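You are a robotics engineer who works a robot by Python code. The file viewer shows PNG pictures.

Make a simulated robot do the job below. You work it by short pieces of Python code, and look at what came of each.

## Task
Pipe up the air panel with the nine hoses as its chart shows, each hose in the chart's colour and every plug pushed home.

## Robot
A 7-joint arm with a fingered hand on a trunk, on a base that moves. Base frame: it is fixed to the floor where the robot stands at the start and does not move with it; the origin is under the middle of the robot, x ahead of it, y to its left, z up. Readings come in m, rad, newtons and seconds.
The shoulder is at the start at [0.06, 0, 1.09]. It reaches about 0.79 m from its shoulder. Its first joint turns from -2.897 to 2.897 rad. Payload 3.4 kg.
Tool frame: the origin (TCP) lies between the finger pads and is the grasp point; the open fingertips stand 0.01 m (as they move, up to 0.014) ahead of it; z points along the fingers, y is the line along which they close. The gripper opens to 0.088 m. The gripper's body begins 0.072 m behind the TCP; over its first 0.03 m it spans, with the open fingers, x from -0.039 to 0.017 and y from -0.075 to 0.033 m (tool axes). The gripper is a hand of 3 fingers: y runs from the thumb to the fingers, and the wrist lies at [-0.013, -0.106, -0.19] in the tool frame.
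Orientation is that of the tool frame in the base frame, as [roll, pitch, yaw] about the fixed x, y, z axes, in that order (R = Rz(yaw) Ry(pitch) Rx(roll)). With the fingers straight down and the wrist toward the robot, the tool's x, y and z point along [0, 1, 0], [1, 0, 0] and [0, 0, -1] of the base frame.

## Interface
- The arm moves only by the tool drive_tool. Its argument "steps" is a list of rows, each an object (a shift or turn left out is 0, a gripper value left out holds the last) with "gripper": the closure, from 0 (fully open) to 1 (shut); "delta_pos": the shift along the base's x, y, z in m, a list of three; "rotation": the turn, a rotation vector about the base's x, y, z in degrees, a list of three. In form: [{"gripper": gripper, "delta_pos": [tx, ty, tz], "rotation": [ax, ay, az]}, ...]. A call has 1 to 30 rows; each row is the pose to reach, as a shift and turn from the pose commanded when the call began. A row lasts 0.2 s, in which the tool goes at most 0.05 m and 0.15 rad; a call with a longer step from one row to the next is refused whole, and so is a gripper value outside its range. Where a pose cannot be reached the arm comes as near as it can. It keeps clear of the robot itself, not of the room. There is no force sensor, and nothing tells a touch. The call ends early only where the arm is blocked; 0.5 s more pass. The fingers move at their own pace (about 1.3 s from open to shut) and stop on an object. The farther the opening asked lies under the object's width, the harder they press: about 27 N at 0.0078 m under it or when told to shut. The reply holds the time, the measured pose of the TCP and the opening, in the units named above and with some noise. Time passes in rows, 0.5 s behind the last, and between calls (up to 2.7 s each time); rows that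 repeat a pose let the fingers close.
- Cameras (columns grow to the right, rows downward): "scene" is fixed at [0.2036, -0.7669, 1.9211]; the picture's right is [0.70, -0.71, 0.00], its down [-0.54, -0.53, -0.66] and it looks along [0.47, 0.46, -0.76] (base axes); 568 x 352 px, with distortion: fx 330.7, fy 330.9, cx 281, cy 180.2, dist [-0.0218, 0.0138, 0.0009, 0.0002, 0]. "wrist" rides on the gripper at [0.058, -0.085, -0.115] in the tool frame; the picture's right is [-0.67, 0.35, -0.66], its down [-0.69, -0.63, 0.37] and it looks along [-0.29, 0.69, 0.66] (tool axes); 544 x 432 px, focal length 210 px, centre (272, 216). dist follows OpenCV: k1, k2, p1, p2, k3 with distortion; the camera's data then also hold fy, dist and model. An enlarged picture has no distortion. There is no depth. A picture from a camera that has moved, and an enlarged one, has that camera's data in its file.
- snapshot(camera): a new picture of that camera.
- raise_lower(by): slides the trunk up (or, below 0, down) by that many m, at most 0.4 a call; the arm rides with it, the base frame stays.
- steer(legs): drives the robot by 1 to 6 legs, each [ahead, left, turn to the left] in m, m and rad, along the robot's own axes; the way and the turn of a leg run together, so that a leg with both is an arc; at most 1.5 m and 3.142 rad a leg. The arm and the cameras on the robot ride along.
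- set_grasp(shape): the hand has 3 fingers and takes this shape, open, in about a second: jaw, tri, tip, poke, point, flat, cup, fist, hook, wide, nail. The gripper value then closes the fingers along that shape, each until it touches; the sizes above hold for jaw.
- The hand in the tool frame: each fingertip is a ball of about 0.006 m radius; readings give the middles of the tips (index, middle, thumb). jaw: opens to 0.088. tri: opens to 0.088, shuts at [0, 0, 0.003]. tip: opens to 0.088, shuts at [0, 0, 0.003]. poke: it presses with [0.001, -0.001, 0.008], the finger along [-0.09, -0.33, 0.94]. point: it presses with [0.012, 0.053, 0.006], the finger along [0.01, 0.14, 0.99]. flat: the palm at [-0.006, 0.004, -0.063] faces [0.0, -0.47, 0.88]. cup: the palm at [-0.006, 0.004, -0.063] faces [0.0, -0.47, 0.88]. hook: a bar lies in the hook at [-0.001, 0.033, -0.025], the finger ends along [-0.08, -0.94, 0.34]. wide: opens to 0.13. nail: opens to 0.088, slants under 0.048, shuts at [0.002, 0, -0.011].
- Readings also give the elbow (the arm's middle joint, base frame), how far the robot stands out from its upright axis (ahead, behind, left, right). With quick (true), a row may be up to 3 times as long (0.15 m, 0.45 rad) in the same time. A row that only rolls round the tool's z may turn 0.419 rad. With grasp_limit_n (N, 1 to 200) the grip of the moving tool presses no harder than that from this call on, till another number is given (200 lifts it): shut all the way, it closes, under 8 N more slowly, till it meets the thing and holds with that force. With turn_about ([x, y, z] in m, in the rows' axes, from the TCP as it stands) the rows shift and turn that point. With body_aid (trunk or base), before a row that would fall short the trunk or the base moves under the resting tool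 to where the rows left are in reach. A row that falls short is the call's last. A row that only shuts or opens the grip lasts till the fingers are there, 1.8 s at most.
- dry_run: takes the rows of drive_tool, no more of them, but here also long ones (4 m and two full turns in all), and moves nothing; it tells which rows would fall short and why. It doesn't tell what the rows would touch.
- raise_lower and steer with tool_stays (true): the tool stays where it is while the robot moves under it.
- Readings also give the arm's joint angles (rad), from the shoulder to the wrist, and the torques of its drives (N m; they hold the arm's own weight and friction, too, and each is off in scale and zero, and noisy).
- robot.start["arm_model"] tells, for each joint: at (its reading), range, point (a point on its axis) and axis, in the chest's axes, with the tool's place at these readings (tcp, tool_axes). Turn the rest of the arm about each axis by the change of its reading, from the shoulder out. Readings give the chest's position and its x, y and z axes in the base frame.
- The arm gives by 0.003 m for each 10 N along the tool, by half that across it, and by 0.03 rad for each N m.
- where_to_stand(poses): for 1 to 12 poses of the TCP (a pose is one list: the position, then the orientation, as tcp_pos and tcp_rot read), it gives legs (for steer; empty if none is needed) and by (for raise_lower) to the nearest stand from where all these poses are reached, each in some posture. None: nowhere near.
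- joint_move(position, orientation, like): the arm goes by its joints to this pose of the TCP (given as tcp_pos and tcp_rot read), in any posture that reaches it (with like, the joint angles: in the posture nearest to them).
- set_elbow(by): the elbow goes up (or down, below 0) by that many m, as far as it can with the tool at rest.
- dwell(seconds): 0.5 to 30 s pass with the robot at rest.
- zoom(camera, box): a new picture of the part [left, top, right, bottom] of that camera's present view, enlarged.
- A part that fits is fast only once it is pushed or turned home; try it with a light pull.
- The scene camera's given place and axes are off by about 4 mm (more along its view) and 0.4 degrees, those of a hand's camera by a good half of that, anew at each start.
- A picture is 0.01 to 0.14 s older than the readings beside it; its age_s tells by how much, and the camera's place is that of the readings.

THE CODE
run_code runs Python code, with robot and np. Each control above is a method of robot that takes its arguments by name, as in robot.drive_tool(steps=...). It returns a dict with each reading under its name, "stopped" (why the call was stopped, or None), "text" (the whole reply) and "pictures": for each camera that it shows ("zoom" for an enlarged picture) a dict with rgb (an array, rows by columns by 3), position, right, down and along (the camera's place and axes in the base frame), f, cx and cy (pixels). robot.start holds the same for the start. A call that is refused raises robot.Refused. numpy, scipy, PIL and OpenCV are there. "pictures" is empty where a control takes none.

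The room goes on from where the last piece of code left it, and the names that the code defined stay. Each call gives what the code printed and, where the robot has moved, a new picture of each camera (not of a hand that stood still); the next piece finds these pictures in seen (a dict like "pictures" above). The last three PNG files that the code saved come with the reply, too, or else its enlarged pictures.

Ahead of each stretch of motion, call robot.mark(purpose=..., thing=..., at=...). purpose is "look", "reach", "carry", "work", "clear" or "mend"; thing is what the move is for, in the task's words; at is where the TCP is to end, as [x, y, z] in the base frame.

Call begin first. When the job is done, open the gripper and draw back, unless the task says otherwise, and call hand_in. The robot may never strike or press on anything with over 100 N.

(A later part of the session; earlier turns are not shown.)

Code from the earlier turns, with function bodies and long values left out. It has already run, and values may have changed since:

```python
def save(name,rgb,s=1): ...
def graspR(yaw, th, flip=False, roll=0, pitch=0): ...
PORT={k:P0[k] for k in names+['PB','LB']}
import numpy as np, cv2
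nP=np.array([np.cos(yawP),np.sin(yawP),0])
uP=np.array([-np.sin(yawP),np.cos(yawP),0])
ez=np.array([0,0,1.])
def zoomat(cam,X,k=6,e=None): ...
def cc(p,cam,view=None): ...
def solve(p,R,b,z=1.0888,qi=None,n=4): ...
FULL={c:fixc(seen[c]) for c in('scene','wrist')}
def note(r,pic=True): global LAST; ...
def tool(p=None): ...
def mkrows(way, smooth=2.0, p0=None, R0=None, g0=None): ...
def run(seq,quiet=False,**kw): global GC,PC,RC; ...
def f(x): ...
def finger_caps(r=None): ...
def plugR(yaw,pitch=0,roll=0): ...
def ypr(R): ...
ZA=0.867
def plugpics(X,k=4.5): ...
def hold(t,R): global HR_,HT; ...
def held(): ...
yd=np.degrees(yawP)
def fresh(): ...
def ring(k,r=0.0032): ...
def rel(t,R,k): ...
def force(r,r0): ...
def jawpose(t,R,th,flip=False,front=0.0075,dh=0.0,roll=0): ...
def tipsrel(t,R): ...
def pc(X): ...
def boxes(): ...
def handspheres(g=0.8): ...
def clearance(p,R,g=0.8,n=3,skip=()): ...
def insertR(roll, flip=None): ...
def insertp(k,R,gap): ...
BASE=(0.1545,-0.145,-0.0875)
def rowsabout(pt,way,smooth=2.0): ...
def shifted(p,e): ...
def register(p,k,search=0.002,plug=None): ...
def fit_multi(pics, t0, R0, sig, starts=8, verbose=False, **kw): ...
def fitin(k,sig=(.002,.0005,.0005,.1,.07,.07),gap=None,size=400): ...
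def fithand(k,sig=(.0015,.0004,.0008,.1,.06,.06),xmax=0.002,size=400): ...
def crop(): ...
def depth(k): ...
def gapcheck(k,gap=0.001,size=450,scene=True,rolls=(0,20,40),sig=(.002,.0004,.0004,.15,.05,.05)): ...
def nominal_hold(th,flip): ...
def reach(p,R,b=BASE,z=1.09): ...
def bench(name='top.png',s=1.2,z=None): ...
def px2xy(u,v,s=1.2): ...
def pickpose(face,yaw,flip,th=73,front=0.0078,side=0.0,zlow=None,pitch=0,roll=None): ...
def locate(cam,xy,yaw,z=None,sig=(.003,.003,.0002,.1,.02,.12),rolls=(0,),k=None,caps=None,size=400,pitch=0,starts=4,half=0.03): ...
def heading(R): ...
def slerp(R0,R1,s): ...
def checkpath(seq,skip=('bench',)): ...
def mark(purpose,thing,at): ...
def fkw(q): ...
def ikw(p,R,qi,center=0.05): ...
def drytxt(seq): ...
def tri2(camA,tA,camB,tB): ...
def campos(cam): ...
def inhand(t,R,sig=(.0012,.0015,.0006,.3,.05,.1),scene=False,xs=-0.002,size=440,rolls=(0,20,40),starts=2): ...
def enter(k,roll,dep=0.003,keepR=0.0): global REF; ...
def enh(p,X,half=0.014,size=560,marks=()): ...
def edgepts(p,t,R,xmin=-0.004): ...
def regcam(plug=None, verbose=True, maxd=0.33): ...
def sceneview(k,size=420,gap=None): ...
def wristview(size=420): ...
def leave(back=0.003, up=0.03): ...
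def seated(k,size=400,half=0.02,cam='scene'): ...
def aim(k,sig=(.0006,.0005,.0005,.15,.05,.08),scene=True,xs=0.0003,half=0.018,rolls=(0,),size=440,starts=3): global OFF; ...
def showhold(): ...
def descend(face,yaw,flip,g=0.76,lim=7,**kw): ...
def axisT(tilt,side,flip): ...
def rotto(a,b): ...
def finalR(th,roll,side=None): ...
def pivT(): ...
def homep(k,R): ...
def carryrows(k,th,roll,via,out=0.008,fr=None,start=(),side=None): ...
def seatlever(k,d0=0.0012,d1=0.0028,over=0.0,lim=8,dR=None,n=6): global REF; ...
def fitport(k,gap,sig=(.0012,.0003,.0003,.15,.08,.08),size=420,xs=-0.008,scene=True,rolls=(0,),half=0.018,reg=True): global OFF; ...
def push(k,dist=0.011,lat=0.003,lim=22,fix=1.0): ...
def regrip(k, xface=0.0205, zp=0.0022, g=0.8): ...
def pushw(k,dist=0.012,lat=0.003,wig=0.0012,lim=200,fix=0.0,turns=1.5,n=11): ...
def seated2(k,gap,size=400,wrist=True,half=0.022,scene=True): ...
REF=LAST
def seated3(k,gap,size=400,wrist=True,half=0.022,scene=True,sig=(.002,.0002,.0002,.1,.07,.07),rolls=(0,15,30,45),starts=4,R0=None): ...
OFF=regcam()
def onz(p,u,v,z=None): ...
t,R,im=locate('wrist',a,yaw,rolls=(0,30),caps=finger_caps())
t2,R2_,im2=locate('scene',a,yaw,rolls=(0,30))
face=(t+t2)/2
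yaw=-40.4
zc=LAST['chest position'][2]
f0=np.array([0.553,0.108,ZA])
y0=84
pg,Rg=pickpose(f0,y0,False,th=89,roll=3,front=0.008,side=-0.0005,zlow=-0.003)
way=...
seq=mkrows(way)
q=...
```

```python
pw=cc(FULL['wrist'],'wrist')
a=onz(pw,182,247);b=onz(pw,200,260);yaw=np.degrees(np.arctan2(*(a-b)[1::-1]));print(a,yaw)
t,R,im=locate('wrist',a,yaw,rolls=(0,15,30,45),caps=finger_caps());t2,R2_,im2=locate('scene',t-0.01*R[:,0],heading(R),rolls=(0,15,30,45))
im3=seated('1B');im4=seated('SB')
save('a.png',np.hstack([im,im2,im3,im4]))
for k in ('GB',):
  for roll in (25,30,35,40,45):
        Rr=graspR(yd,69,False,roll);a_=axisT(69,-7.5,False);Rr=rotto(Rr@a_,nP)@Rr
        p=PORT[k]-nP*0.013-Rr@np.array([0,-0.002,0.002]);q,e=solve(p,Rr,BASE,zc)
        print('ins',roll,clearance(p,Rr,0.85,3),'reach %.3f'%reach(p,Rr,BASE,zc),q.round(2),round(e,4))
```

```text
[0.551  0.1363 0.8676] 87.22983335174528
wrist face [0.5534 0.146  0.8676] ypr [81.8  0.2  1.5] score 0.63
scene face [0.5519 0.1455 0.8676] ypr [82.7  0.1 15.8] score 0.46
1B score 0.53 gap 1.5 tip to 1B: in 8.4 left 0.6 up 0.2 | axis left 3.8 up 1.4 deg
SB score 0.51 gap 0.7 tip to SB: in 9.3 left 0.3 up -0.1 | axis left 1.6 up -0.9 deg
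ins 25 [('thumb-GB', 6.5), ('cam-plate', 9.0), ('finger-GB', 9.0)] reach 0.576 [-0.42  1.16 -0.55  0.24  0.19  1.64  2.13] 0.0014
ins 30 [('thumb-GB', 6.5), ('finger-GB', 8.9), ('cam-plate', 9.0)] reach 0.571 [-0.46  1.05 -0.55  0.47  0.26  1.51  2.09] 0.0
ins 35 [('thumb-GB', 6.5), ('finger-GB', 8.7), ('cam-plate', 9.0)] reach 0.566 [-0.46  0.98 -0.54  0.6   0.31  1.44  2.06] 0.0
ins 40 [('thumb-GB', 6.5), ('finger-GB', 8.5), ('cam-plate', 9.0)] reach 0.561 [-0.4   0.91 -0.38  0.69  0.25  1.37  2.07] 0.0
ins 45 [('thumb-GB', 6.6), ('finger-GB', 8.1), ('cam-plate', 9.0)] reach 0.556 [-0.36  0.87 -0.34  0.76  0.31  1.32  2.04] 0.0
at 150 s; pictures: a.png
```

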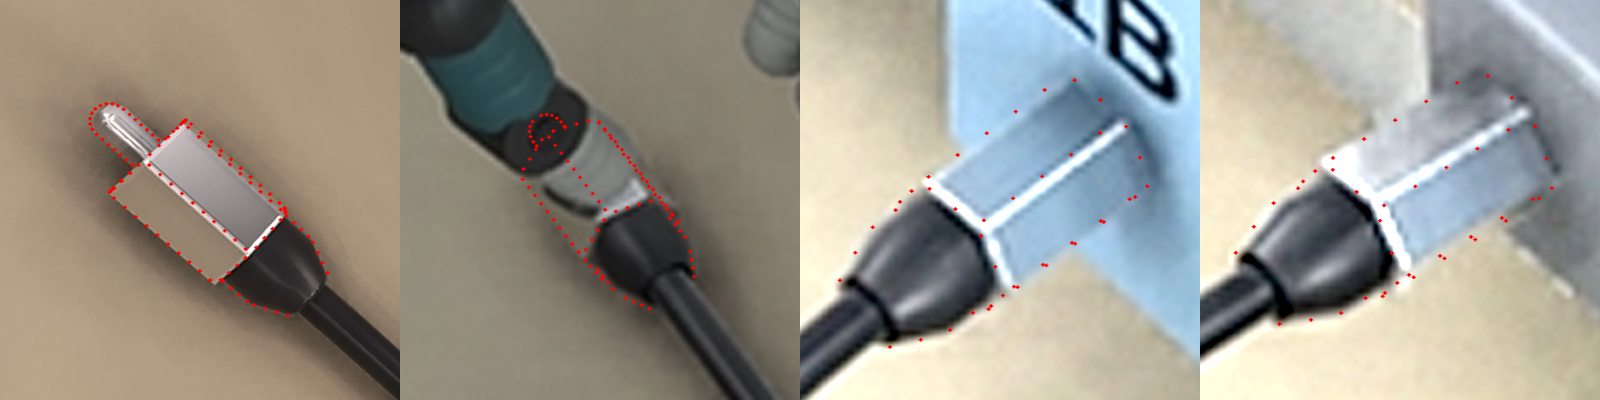

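```python
face=t.copy();face[2]=ZA;yaw=heading(R)
kw=dict(th=89,roll=3,front=0.0072,side=-0.0005,zlow=-0.003)
pg,Rg=pickpose(face,yaw,False,**kw);mark('reach','black hose, plug for GATE B',pg)
r=descend(face,yaw,False,lim=10,**kw)
t,R,im=inhand(face,plugR(yaw),rolls=(0,-15,-30,15));tipsrel(t,R);save('a.png',im)
```

```text
t 153.4 stopped None tcp [0.5542, 0.1352, 0.8691] open 0.0131 tips [[0.0047, 0.0119, 0.0041], [-0.009, 0.0125, 0.0031], [0.0001, -0.011, 0.0017]] 
 q [-1.471, 0.625, -0.597, 1.979, -0.51, 0.354, 1.538] tau [0.72, -8.67, -1.65, -2.89, -0.01, 0.08, -0.06] elbow [0.2694, 0.0178, 1.2895] trunk [-0.563, 0.027]
 off (mm, mrad) [1.1 0.7 0.9] [-1.   1.2 -1. ]
score 0.56 [0.5565 0.1452 0.8678] [79.   1.1 -5.9]
in hand: face [11.1  0.7  1.8] pinch [-2.9 -0.   1.4] tilt 88.1 side 2.8
tips on plug [[-5.8, -11.4, -3.1], [-19.4, -12.7, -2.6], [-11.5, 11.1, 0.4]]
at 153 s; pictures: scene, wrist, a.png
```

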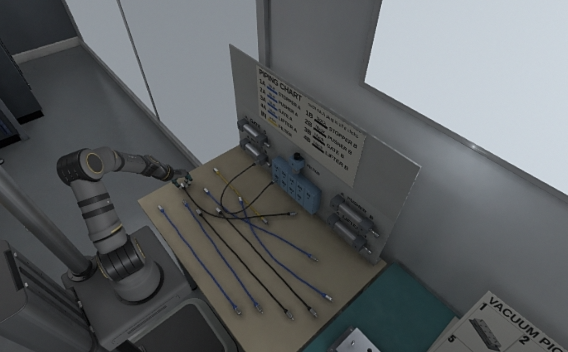

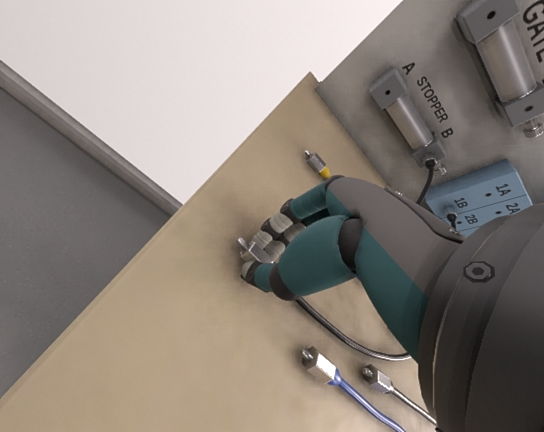

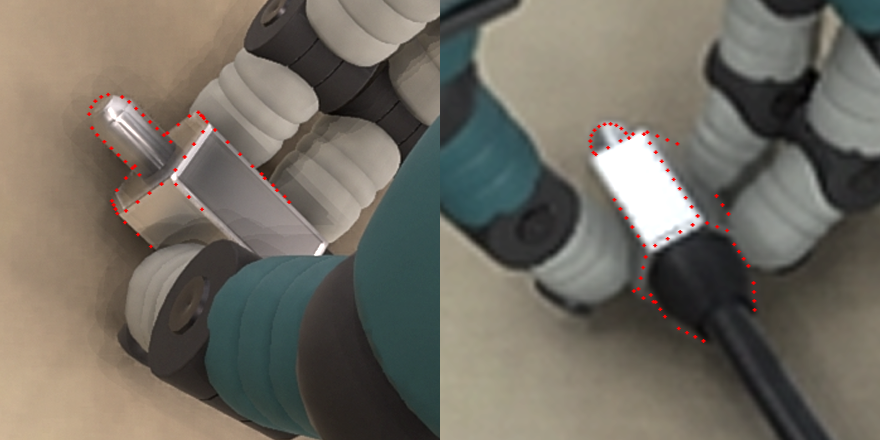

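```python
p1=PC+0.012*ez;p2=np.array([0.555,0.205,0.915])
mark('carry','black hose, plug for GATE B',PORT['GB']-0.03*nP)
seq=mkrows([dict(p=p1,v=0.004),dict(p=p1+np.array([0,0.012,0.012]),v=0.012),dict(p=p2,v=0.02)],1.5)
print(drytxt(seq))
r=run(seq,grasp_limit_n=10)
t,R=held();t,R,im=inhand(t,R,rolls=(0,-15,-30),scene=True);tipsrel(t,R);save('a.png',im);bench()
```

```text
every row is in reach
t 155.9 stopped None tcp [0.5556, 0.2031, 0.9157] open 0.0127 tips [[0.0047, 0.0119, 0.0041], [-0.009, 0.0125, 0.0031], [0.0, -0.01, 0.002]] 
 q [-1.438, 0.635, -0.489, 1.705, -0.419, 0.62, 1.45] tau [0.0, -10.33, -1.83, -4.78, -0.16, -0.11, -0.01] elbow [0.2662, 0.0212, 1.2814] trunk [-0.563, 0.027]
 off (mm, mrad) [ 0.4 -0.5  0.3] [-0.4  1.2 -0.5]
score 0.60 [0.558  0.2149 0.9143] [ 81.2  -4.9 -20.4]
in hand: face [10.6  1.2  1.2] pinch [-3.3  1.2  2.1] tilt 94.0 side 0.3
tips on plug [[-6.1, -10.5, -3.1], [-19.7, -11.3, -1.2], [-10.7, 11.2, 0.5]]
at 156 s; pictures: scene, wrist, a.png, top.png
```

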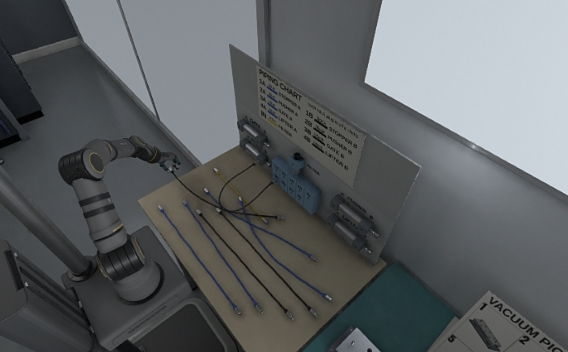

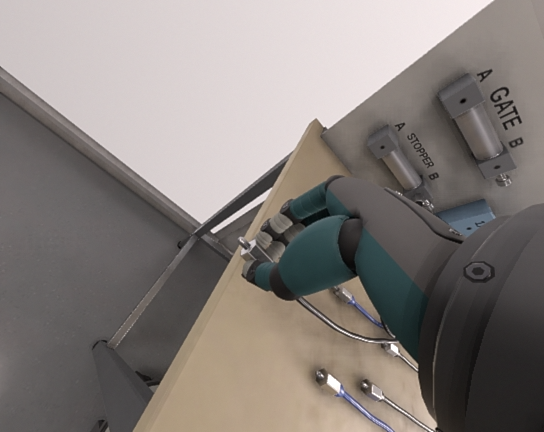

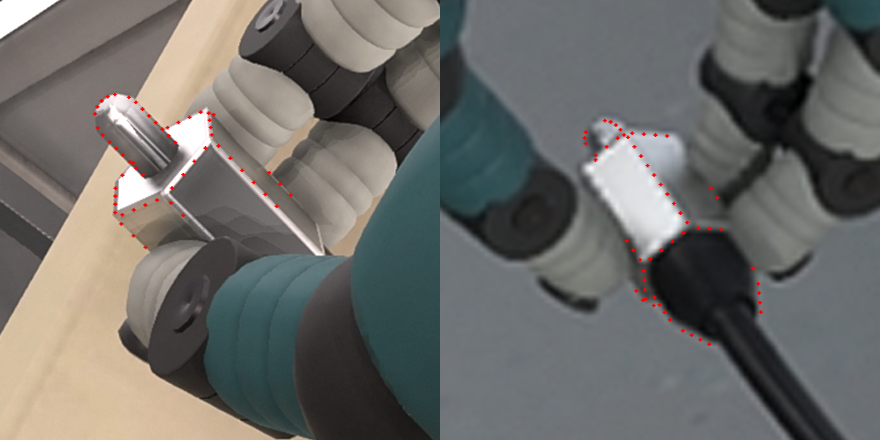

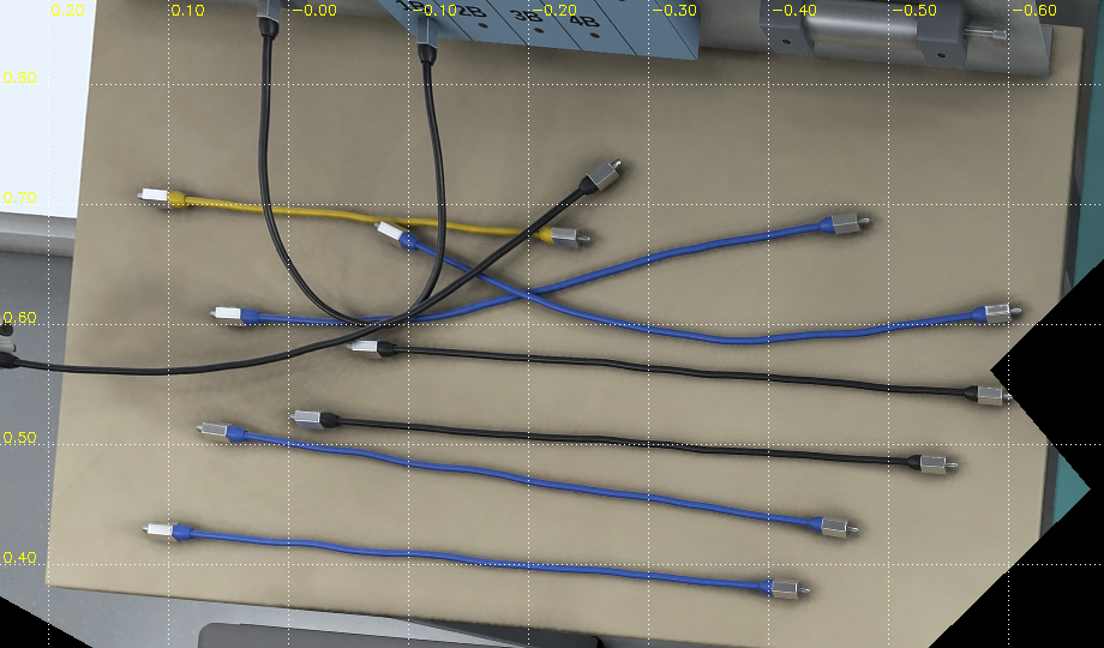

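```python
seq=carryrows('GB',69,40,[np.array([0.525,0.17,1.0]),np.array([0.60,0.07,1.075]),np.array([0.72,-0.02,1.07])],fr=[0.1,0.5,0.92])
ok=checkpath(seq)
if ok:
    r=run(seq,grasp_limit_n=12)
    t,R,im=aim('GB',sig=(.001,.001,.001,.15,.1,.08));save('a.png',im)
```

```text
at home [('finger-GB', 2.8), ('thumb-GB', 6.6), ('finger-Grod', 10.4)] reach 0.552
20 rows; least clearance (19, ('finger-GB', 17.0)) every row is in reach
t 160.2 stopped None tcp [0.7983, -0.034, 1.0479] open 0.0129 tips [[0.0049, 0.011, 0.003], [-0.0096, 0.012, 0.0016], [-0.0009, -0.0099, 0.0017]] 
 q [-0.613, 0.799, -0.667, 1.014, 0.466, 1.166, 1.855] tau [0.65, -12.34, -1.93, -4.84, 0.07, -0.36, -0.02] elbow [0.4036, -0.0647, 1.252] trunk [-0.563, 0.027]
 off (mm, mrad) [-0.3  1.2  0.8] [-0.4  0.  -1.7]
reg [('GA', 0.57), ('2A', 0.65)] res 0.0 hand shift (in,left,up) [ 0.1  0.4 -0.4]
score 0.42 roll 14
in hand: face [10.6  1.1  1.4] pinch [-3.3  1.6  2.9] tilt 96.1 side -2.3
tip to GB: in -8.7 left 1.3 up 1.7 | axis left -15.0 up 22.2 deg
at 160 s; pictures: scene, wrist, a.png
```

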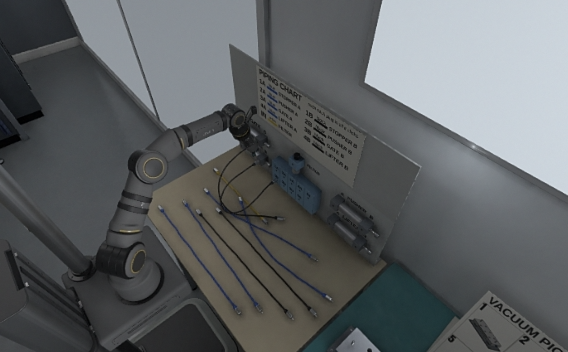

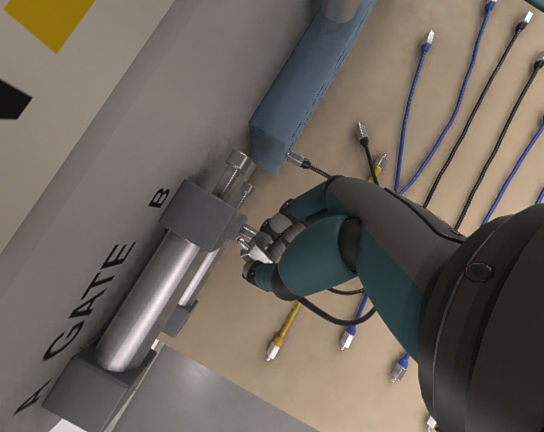

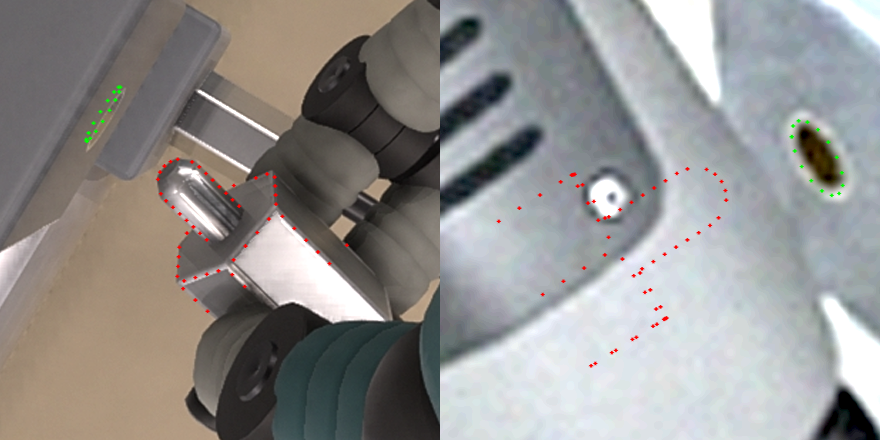

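```python
ims=[]
for k in ('GB','GA','2A','1A'):
    pw=shifted(cc(zoomat('wrist',PORT[k],6),'wrist'),OFF)
    ims.append(enh(pw,PORT[k],0.010,400,marks=[(ring(k,0.0037),(0,255,0))]))
    d=PORT[k]-pw['position'];print(k,(np.array([d@nP,d@uP,d[2]])*1e3).round(1),register(pw,k,search=0.003))
save('a.png',np.hstack(ims))
```

```text
GB [  16.7   13.5 -146.8] (0.435818612575531, array([ 0.0005, -0.0003,  0.    ]))
GA [  16.7  133.3 -146.8] (0.5755587816238403, array([ 0.0005, -0.0001,  0.    ]))
2A [  16.7 -142.3 -214.7] (0.6501682996749878, array([-0.0008,  0.    , -0.    ]))
1A [  16.7  -98.4 -214.7] (0.43012383580207825, array([ 0.0006, -0.0007,  0.0003]))
at 160 s; pictures: a.png
```

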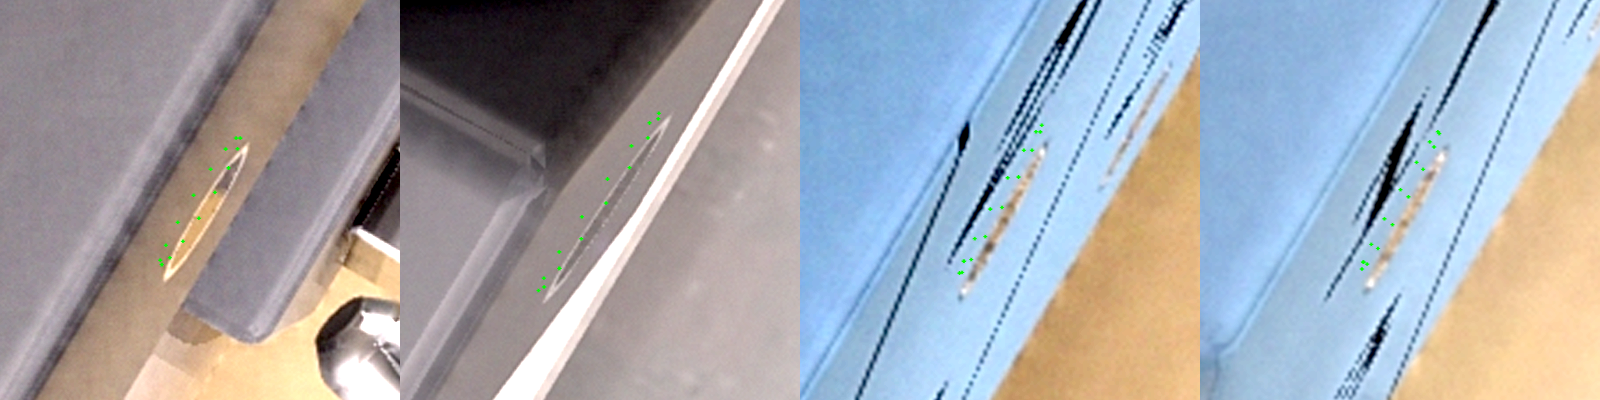

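```python
OFF=OFF+np.array([0.0005,-0.0003,0])
mark('work','black hose plug into GATE B',homep('GB',RC))
r=seatlever('GB',over=2);print(force(r,REF))
im=fitport('GB',0.007,scene=False,reg=False,rolls=(0,),size=600);save('a.png',im)
```

```text
t 162.2 stopped None tcp [0.8095, -0.0431, 1.0518] open 0.013 tips [[0.0057, 0.0123, 0.0027], [-0.0099, 0.0105, 0.0017], [-0.0023, -0.0112, 0.0015]] 
 q [-0.555, 0.852, -0.654, 0.902, 0.48, 1.218, 1.854] tau [1.49, -15.04, -3.3, -5.87, -0.16, -0.99, 0.06] elbow [0.415, -0.0722, 1.2428] trunk [-0.563, 0.027]
 off (mm, mrad) [ 1.1  0.  -1.2] [-1.   2.1 -0.4]
[ 1.2 -1.5  4.3]
score 0.46 gap 6.0 roll 14 tip to GB: in 4.0 left -0.7 up -0.2 | axis left -2.6 up -0.7 deg
in hand: face [ 7.7 -0.4  4. ] pinch [-5.5 -1.  -0.7] tilt 70.2 side 2.7
tips on plug [[-1.7, -10.2, -7.7], [-16.8, -6.6, -10.4], [-10.7, 8.5, 5.9]]
at 162 s; pictures: scene, wrist, a.png
```

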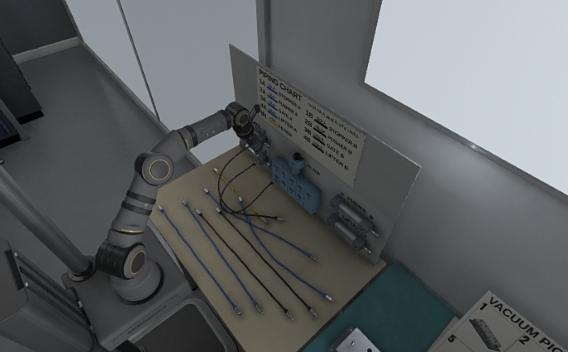

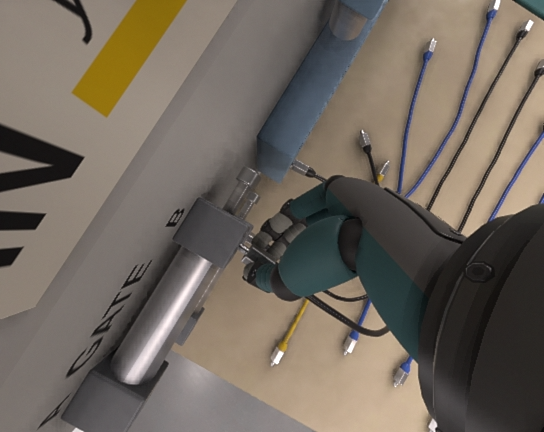

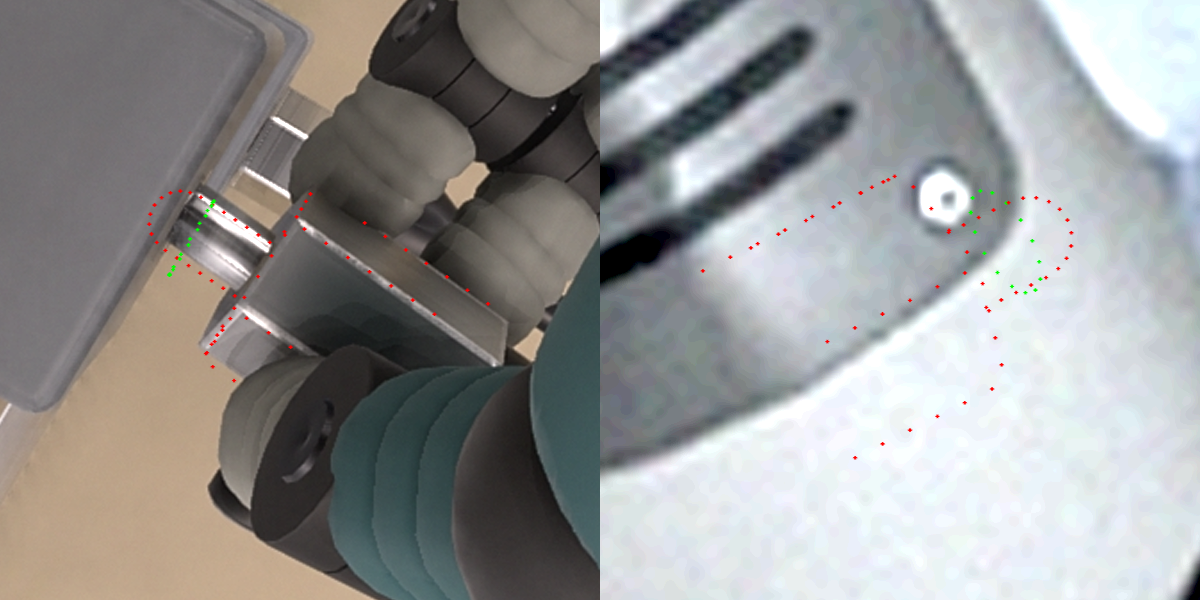

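```python
def fitfree(k,gap,sig=(.0015,.001,.001,.15,.12,.08),rolls=(0,),starts=5,size=600,scene=False,half=0.02,R0=None):
    t,R=held();R=plugR(yd,0,ypr(R)[2]) if R0 is None else R0;t0=PORT[k]-R[:,0]*gap
    pw=shifted(cc(zoomat('wrist',t0-0.004*nP,5),'wrist'),OFF);caps=[(o+OFF,r_) for o,r_ in finger_caps()]
    t,R,sc=fit_multi([pw],t0,R,sig,starts=starts,caps=caps,xmin=[-1],N=260,mask=lambda P:P[:,0]<max(gap-0.002,0.0001),rolls=np.radians(rolls),piv=-0.008)
    print('score %.2f gap %.1f roll %.0f'%(sc,(PORT[k]-t)@nP*1e3,ypr(R)[2]),end=' ');rel(t,R,k);tipsrel(t-OFF,R)
    d=PORT[k]-pw['position'];print('cam to port',(np.array([d@nP,d@uP,d[2]])*1e3).round(1))
    return t,R,pw,enh(pw,t0-0.004*nP,half,size,marks=[(edgepts(pw,t,R,-0.021),(255,0,0)),(ring(k,0.0037),(0,255,0))])
t,R,pw,im=fitfree('GB',0.007,size=800);
pg_=shifted(cc(zoomat('wrist',PORT['GA'],6),'wrist'),OFF)
save('a.png',np.hstack([im,enh(pg_,PORT['GA'],0.02,800,marks=[(ring('GA',0.0037),(0,255,0))])]))
```

```text
score 0.60 gap 5.9 roll 14 tip to GB: in 4.0 left -1.8 up -0.5 | axis left -5.2 up -1.0 deg
tips on plug [[-1.3, -9.6, -7.5], [-16.6, -6.7, -10.2], [-11.3, 8.7, 6.1]]
cam to port [   2.9   21.  -150.6]
at 162 s; pictures: a.png
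```

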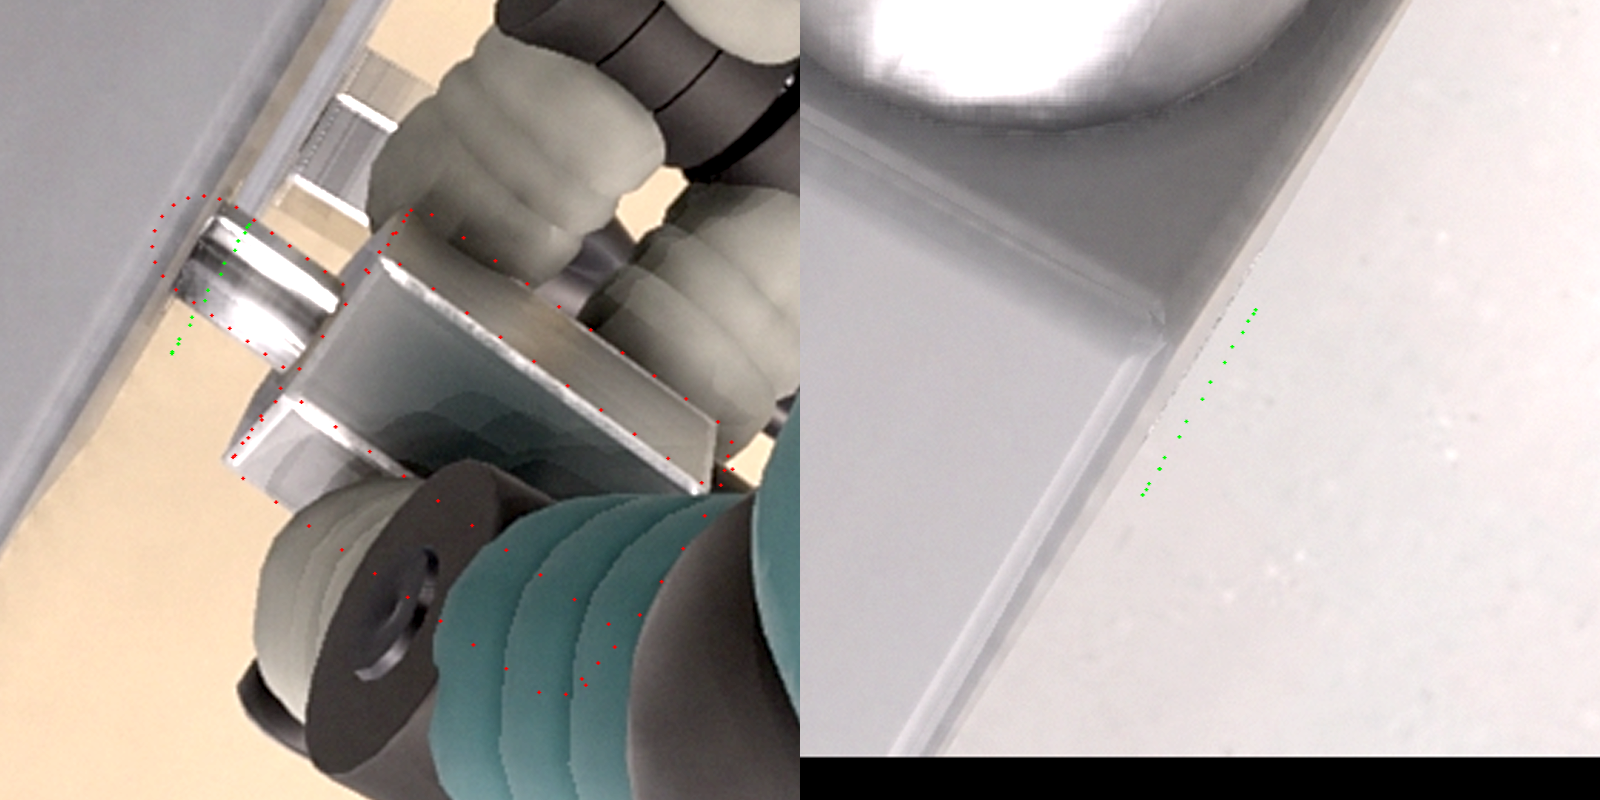

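```python
OFF=OFF-0.0012*nP+0.0013*uP
hold(t-(OFF+0.0012*nP-0.0013*uP),R)
y=-RC[:,1];y=y-nP*(y@nP);y/=np.linalg.norm(y)
p0=PC.copy()
seq=[(p0-0.0005*ez-0.0005*uP,RC,1.0)]+[(p0-0.0005*ez-0.0005*uP+d*nP+y*d*0.2,RC,1.0) for d in (0.0015,0.003,0.0045,0.0045)]
r=run(seq,grasp_limit_n=200);print(force(r,REF))
t,R,pw,im=fitfree('GB',0.006,size=700);save('a.png',im)
```

```text
t 163.4 stopped None tcp [0.8119, -0.0433, 1.0525] open 0.0097 tips [[0.0052, 0.0112, 0.0036], [-0.0099, 0.0105, 0.0017], [-0.0021, -0.0086, 0.0021]] 
 q [-0.539, 0.869, -0.649, 0.867, 0.483, 1.236, 1.859] tau [1.56, -15.59, -3.36, -7.2, 0.14, -2.16, 0.2] elbow [0.4163, -0.0746, 1.2395] trunk [-0.563, 0.027]
 off (mm, mrad) [-3.3  1.1 -0.4] [ 0.9  5.  -1.2]
[6.9 0.1 4.9]
score 0.54 gap 6.8 roll 11 tip to GB: in 3.2 left 1.0 up 1.7 | axis left -0.8 up 4.3 deg
tips on plug [[-3.3, -7.9, -7.8], [-18.3, -5.3, -9.0], [-10.0, 7.9, 4.6]]
cam to port [   3.7   19.  -151.4]
at 163 s; pictures: scene, wrist, a.png
```

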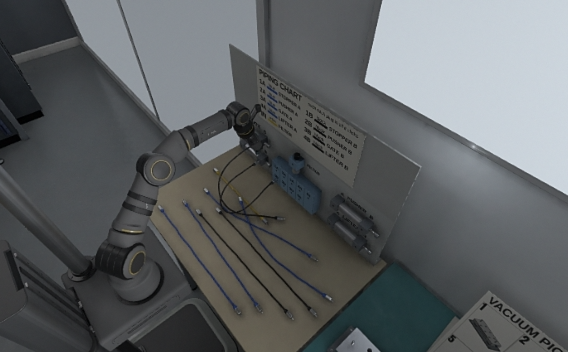

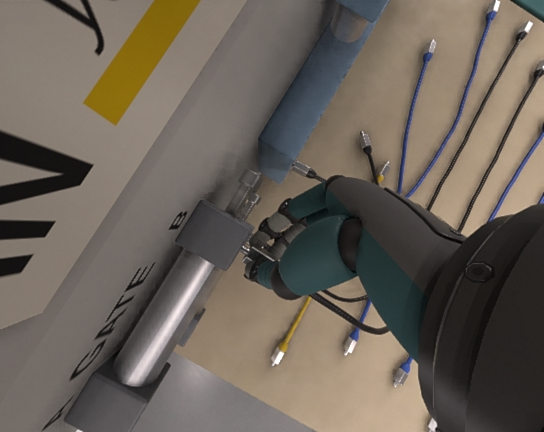

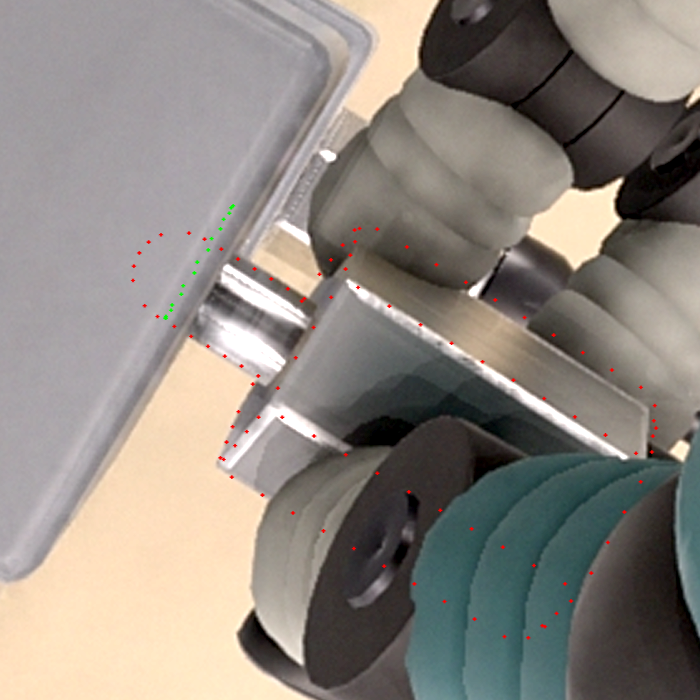

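```python
print(FULL['wrist']['position'], LAST['tcp_pos'])
for i in range(5):
    r_=robot.snapshot(camera='wrist');p=r_['pictures']['wrist'];print(p['position'],p['along'],r_.get('tcp_pos'),tool(p)[0], p.get('age_s'))
for i in range(3):
    p=zoomat('wrist',PORT['GB'],5);print(p['position'],p['along'])
print(r_['text'][:600])
q=np.array(LAST['joint angles']);print(fkw(q)[0])
```

```text
[ 0.8214 -0.0603  1.2051] [0.8119, -0.0433, 1.0525]
[ 0.8214 -0.0603  1.2051] [-0.0373 -0.0666 -0.9971] None [ 0.8092 -0.0422  1.0522] 0.029
[ 0.8214 -0.0603  1.2051] [-0.0373 -0.0666 -0.9971] None [ 0.8092 -0.0422  1.0522] 0.029
[ 0.8214 -0.0603  1.2051] [-0.0373 -0.0666 -0.9971] None [ 0.8092 -0.0422  1.0522] 0.029
[ 0.8214 -0.0603  1.2051] [-0.0373 -0.0666 -0.9971] None [ 0.8092 -0.0422  1.0522] 0.029
[ 0.8214 -0.0603  1.2051] [-0.0373 -0.0666 -0.9971] None [ 0.8092 -0.0422  1.0522] 0.029
[ 0.8214 -0.0603  1.2051] [-0.0373 -0.0666 -0.9971]
[ 0.8214 -0.0603  1.2051] [-0.0373 -0.0666 -0.9971]
[ 0.8214 -0.0603  1.2051] [-0.0373 -0.0666 -0.9971]
taken
[ 0.8127 -0.0443  1.0527]
at 163 s; pictures: 789_zoom.png, 790_zoom.png, 791_zoom.png
```

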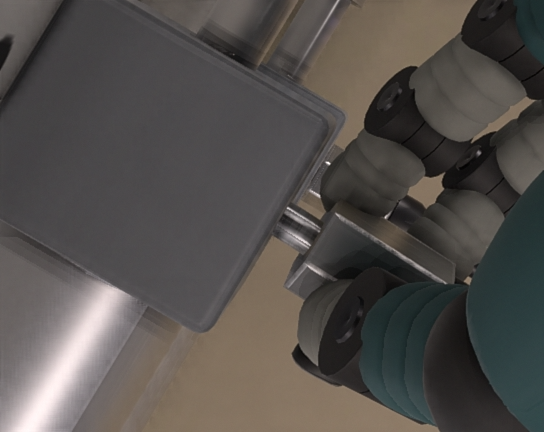

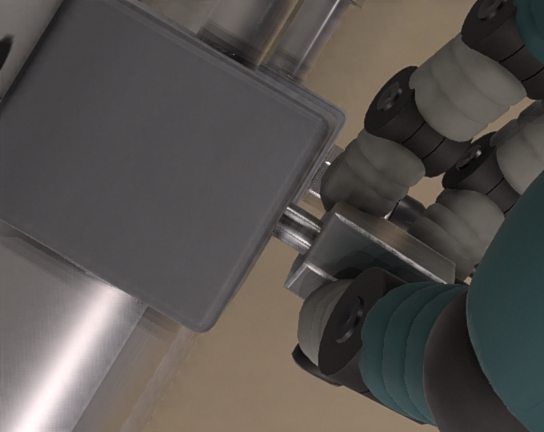

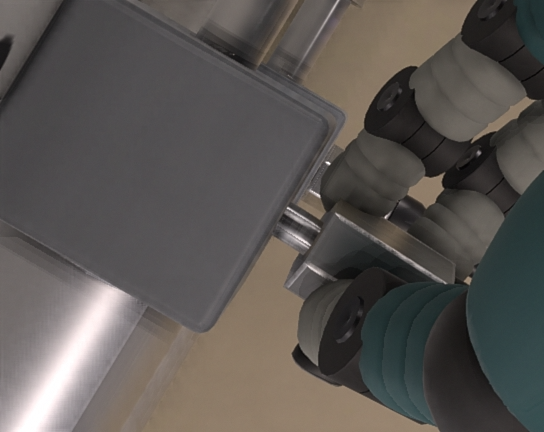

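```python
OFF=np.zeros(3)
p0=PC.copy()
seq=[(p0+d*nP+y*d*0.2,RC,1.0) for d in (0.0015,0.003,0.0042,0.0042)]
r=run(seq,grasp_limit_n=200);print(force(r,REF))
t,R,pw,im=fitfree('GB',0.003,size=700);save('a.png',im)
```

```text
t 164.4 stopped None tcp [0.8153, -0.042, 1.053] open 0.0101 tips [[0.003, 0.0111, 0.0031], [-0.0099, 0.0105, 0.0017], [-0.0021, -0.0086, 0.0021]] 
 q [-0.524, 0.892, -0.646, 0.824, 0.487, 1.255, 1.864] tau [1.96, -15.52, -3.39, -7.43, 0.18, -2.93, 0.27] elbow [0.4219, -0.0762, 1.2341] trunk [-0.563, 0.027]
 off (mm, mrad) [-2.8 -0.1  0.5] [-0.8  6.1 -0.2]
[10.8  0.6  4.3]
score 0.63 gap 2.9 roll 14 tip to GB: in 7.1 left -1.2 up 0.1 | axis left -3.2 up 1.1 deg
tips on plug [[-3.2, -7.9, -5.1], [-16.0, -6.1, -7.0], [-9.0, 7.4, 7.0]]
cam to port [  -1.9   20.7 -153.3]
at 164 s; pictures: scene, wrist, a.png
```

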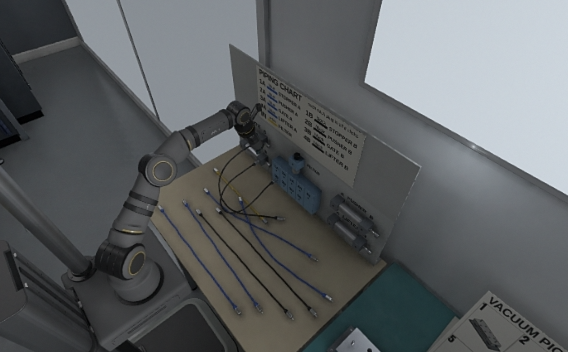

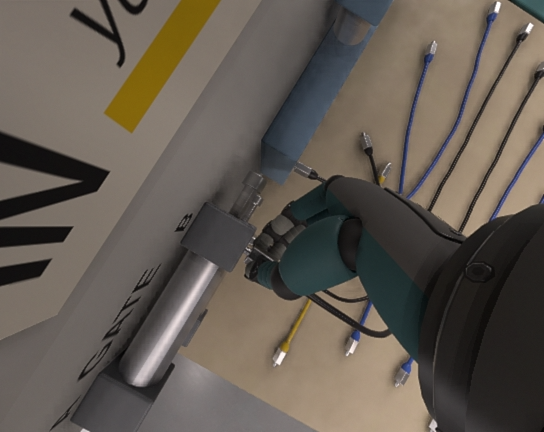

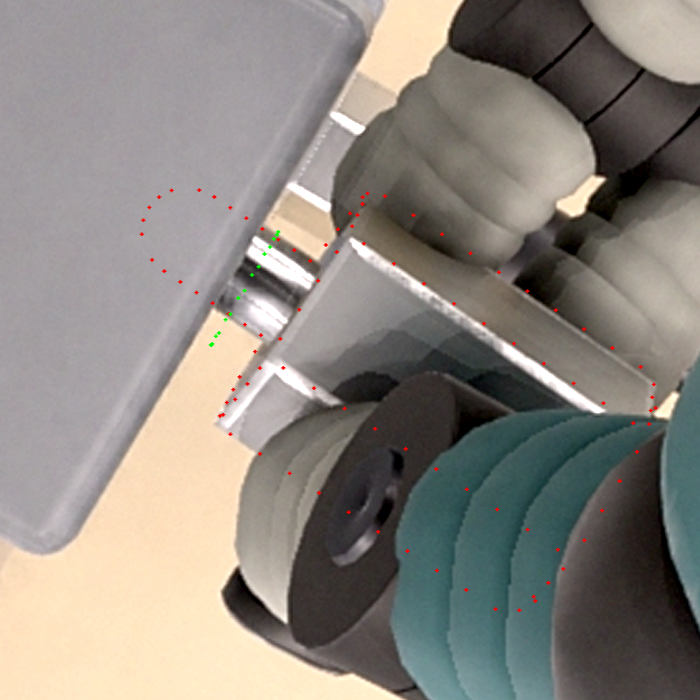

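```python
p0=PC.copy()
seq=[(p0+d*nP+y*d*0.1,RC,1.0) for d in (0.0015,0.003,0.004,0.004)]
r=run(seq,grasp_limit_n=200);print(force(r,REF))
t,R,pw,im=fitfree('GB',0.002,size=700);save('a.png',im)
```

```text
t 165.4 stopped None tcp [0.8175, -0.043, 1.0548] open 0.0102 tips [[0.003, 0.0109, 0.002], [-0.0099, 0.0105, 0.0017], [-0.0021, -0.0086, 0.0021]] 
 q [-0.504, 0.916, -0.641, 0.775, 0.492, 1.276, 1.871] tau [1.79, -15.57, -3.23, -7.59, 0.25, -3.42, 0.35] elbow [0.4248, -0.0786, 1.2276] trunk [-0.563, 0.027]
 off (mm, mrad) [-4.1  0.8  0.3] [-0.3  8.7 -0.7]
[13.3  1.4  4. ]
score 0.56 gap -0.0 roll 10 tip to GB: in 10.0 left 0.1 up 1.4 | axis left -0.8 up 4.5 deg
tips on plug [[-4.5, -8.1, -4.6], [-16.9, -5.2, -6.7], [-8.6, 8.0, 6.8]]
cam to port [  -4.9   19.7 -153.3]
at 165 s; pictures: scene, wrist, a.png
```

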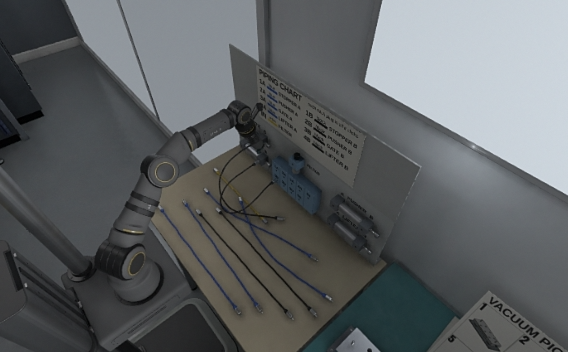

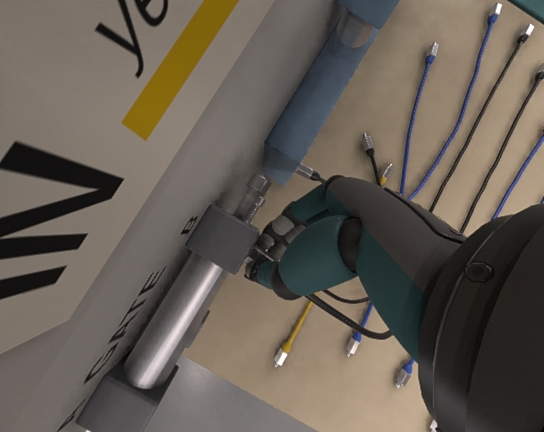

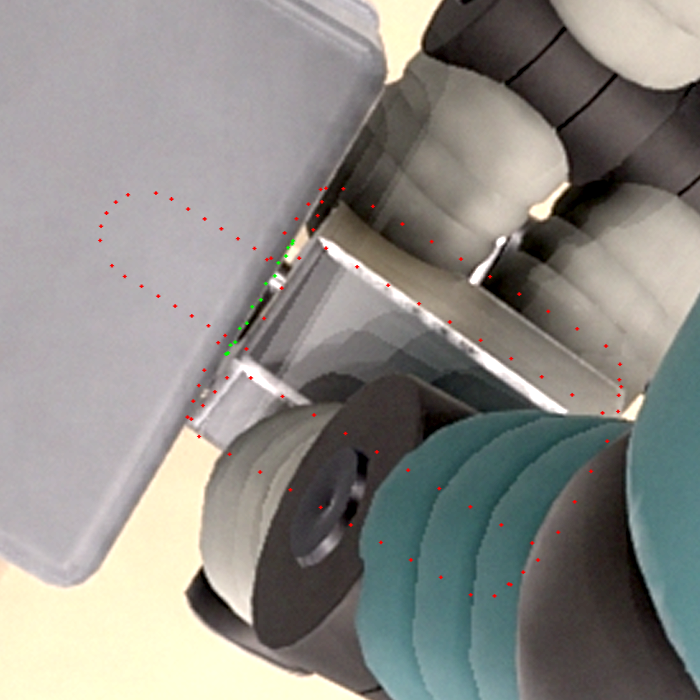

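```python
p0=PC.copy()
seq=[(p0+d*nP+y*d*0.15,RC,1.0) for d in (0.0015,0.003,0.004,0.004)]
r=run(seq,grasp_limit_n=200);print(force(r,REF))
t,R,pw,im=fitfree('GB',0.0005,size=700);save('a.png',im)
```

```text
t 166.4 stopped None tcp [0.8196, -0.0432, 1.055] open 0.0101 tips [[-0.0001, 0.0123, 0.0026], [-0.0089, 0.0116, 0.0033], [-0.0043, -0.0079, 0.0016]] 
 q [-0.485, 0.941, -0.637, 0.723, 0.496, 1.3, 1.88] tau [1.63, -15.69, -3.04, -8.28, 0.36, -4.18, 0.34] elbow [0.431, -0.0823, 1.2217] trunk [-0.563, 0.027]
 off (mm, mrad) [-4.5 -0.2  2. ] [-0.5  9.3 -1.5]
[16.9  2.7  4.1]
score 0.66 gap -0.7 roll 15 tip to GB: in 10.7 left -0.3 up -1.0 | axis left -1.7 up -2.9 deg
tips on plug [[-3.5, -8.5, -4.2], [-11.4, -5.8, -7.0], [-8.9, 7.2, 8.1]]
cam to port [  -8.6   20.2 -155.3]
at 166 s; pictures: scene, wrist, a.png
```

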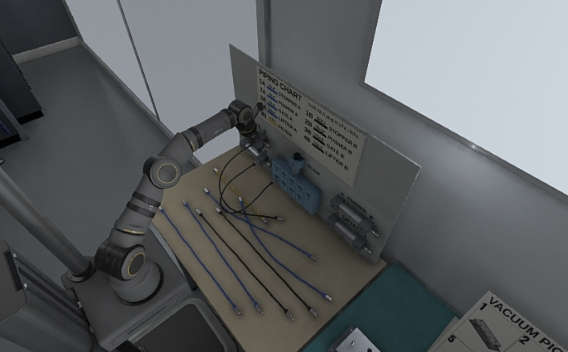

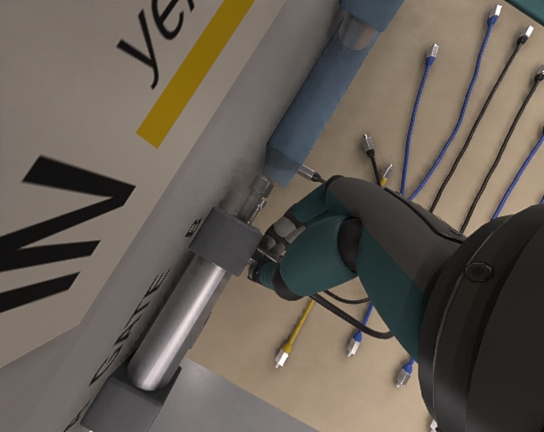

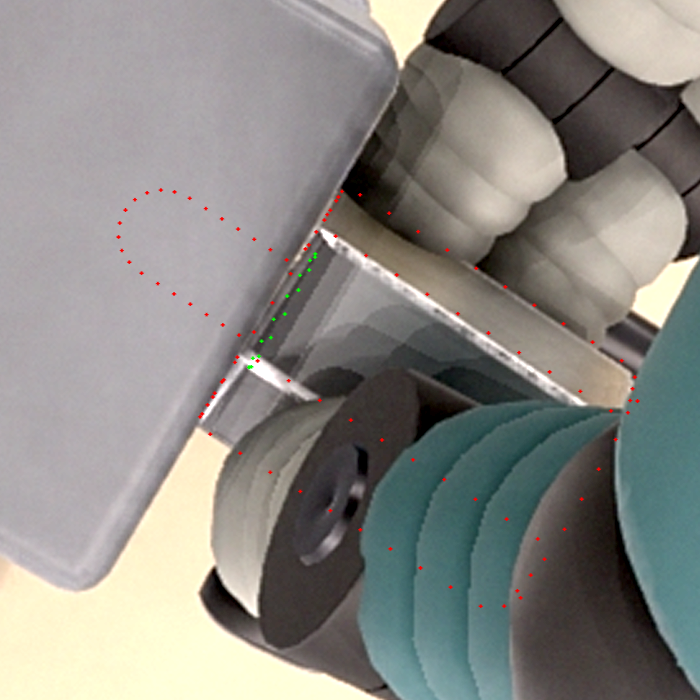

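```python
def gripp(k,R,behind=0.014,z0=0.0026,y0=0.0005): return PORT[k]-nP*behind-R@np.array([0,y0,z0])-np.array([0.0004,0.0006,0.0004])
p1=gripp('GB',RC,0.0145);d=p1-PC;print((np.array([d@nP,d@uP,d[2]])*1e3).round(1))
p0=PC.copy();lat=d-nP*(d@nP)
seq=[(p0-0.004*nP+0.4*lat,RC,1.0),(p0-0.007*nP+0.8*lat,RC,1.0),(p0-0.007*nP+lat,RC,0.80)]+mkrows([dict(p=p1,v=0.004)],1,p0=p0-0.007*nP+lat,g0=0.80)
r=run(seq);print(force(r,REF))
t,R,pw,im=fitfree('GB',0.0005,size=700);save('a.png',im)
```

```text
[-16.2  -1.9  -1.6]
t 169.0 stopped None tcp [0.8106, -0.0437, 1.0523] open 0.0166 tips [[0.0, 0.0129, 0.003], [-0.0092, 0.0142, 0.0032], [-0.0036, -0.0132, 0.0015]] 
 q [-0.552, 0.85, -0.649, 0.904, 0.475, 1.215, 1.854] tau [0.27, -13.26, -2.18, -4.37, -0.04, -0.17, -0.01] elbow [0.4113, -0.0732, 1.2407] trunk [-0.563, 0.027]
 off (mm, mrad) [0.7 0.4 0.3] [-1.4 -2.2 -1.2]
[-1.7 -0.5  1.1]
score 0.66 gap 0.2 roll 15 tip to GB: in 9.7 left -0.6 up -0.1 | axis left -2.6 up 0.9 deg
tips on plug [[-13.4, -9.9, -7.9], [-22.0, -9.1, -11.3], [-18.1, 9.8, 9.0]]
cam to port [   4.2   21.1 -152.2]
at 169 s; pictures: scene, wrist, a.png
```

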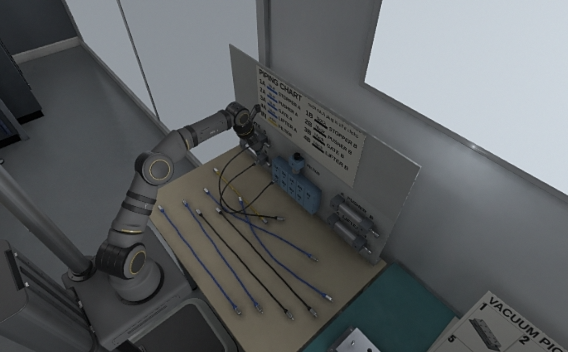

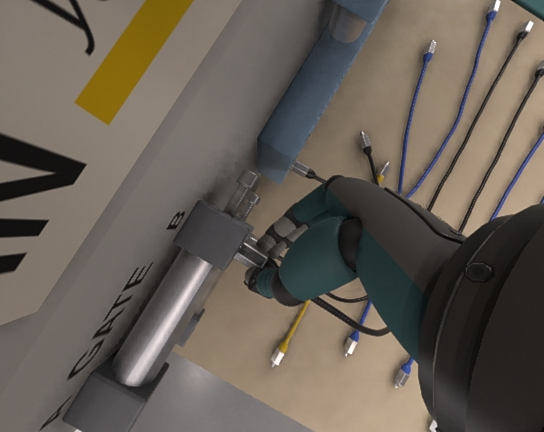

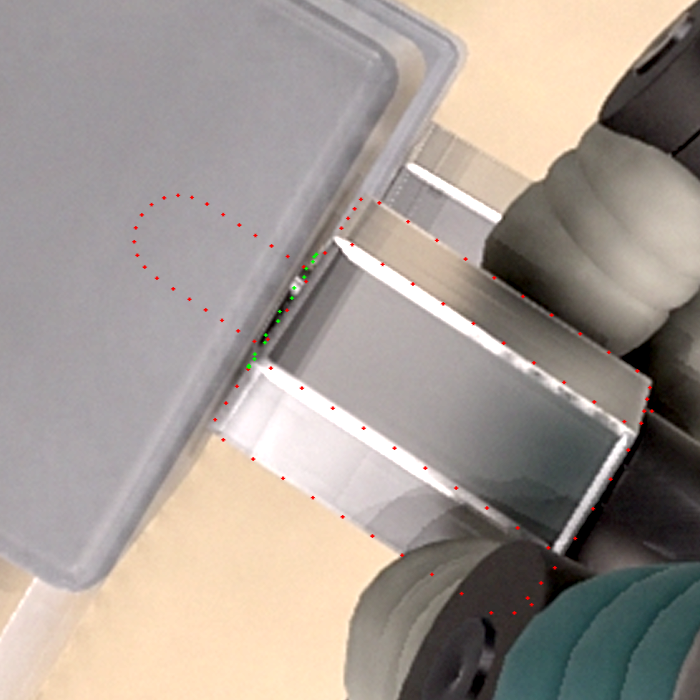

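```python
REF=LAST
p1=PC+0.003*nP
seq=[(p1,RC,0.80),(p1,RC,1.0)]+[(p1+d*nP+y*d*0.2,RC,1.0) for d in (0.002,0.004,0.006,0.008,0.008)]
r=run(seq,grasp_limit_n=200);print(force(r,REF))
t,R,pw,im=fitfree('GB',0.0002,size=700);save('a.png',im)
```

```text
t 170.9 stopped None tcp [0.8154, -0.0439, 1.0541] open 0.0109 tips [[0.0042, 0.012, 0.0031], [-0.0087, 0.0115, 0.0026], [0.0002, -0.009, 0.0006]] 
 q [-0.508, 0.909, -0.637, 0.787, 0.487, 1.272, 1.871] tau [0.55, -16.62, -3.31, -7.7, 0.33, -3.92, 0.22] elbow [0.4254, -0.08, 1.2291] trunk [-0.563, 0.027]
 off (mm, mrad) [-4.5  1.2 -0.4] [ 1.3  8.  -0.6]
[16.1  3.2  4. ]
score 0.66 gap -0.2 roll 15 tip to GB: in 10.1 left 0.1 up -1.4 | axis left -1.6 up -5.9 deg
tips on plug [[-3.6, -8.6, -6.4], [-15.6, -5.9, -10.5], [-10.1, 6.8, 7.2]]
cam to port [  -3.2   19.7 -152.4]
at 171 s; pictures: scene, wrist, a.png
```

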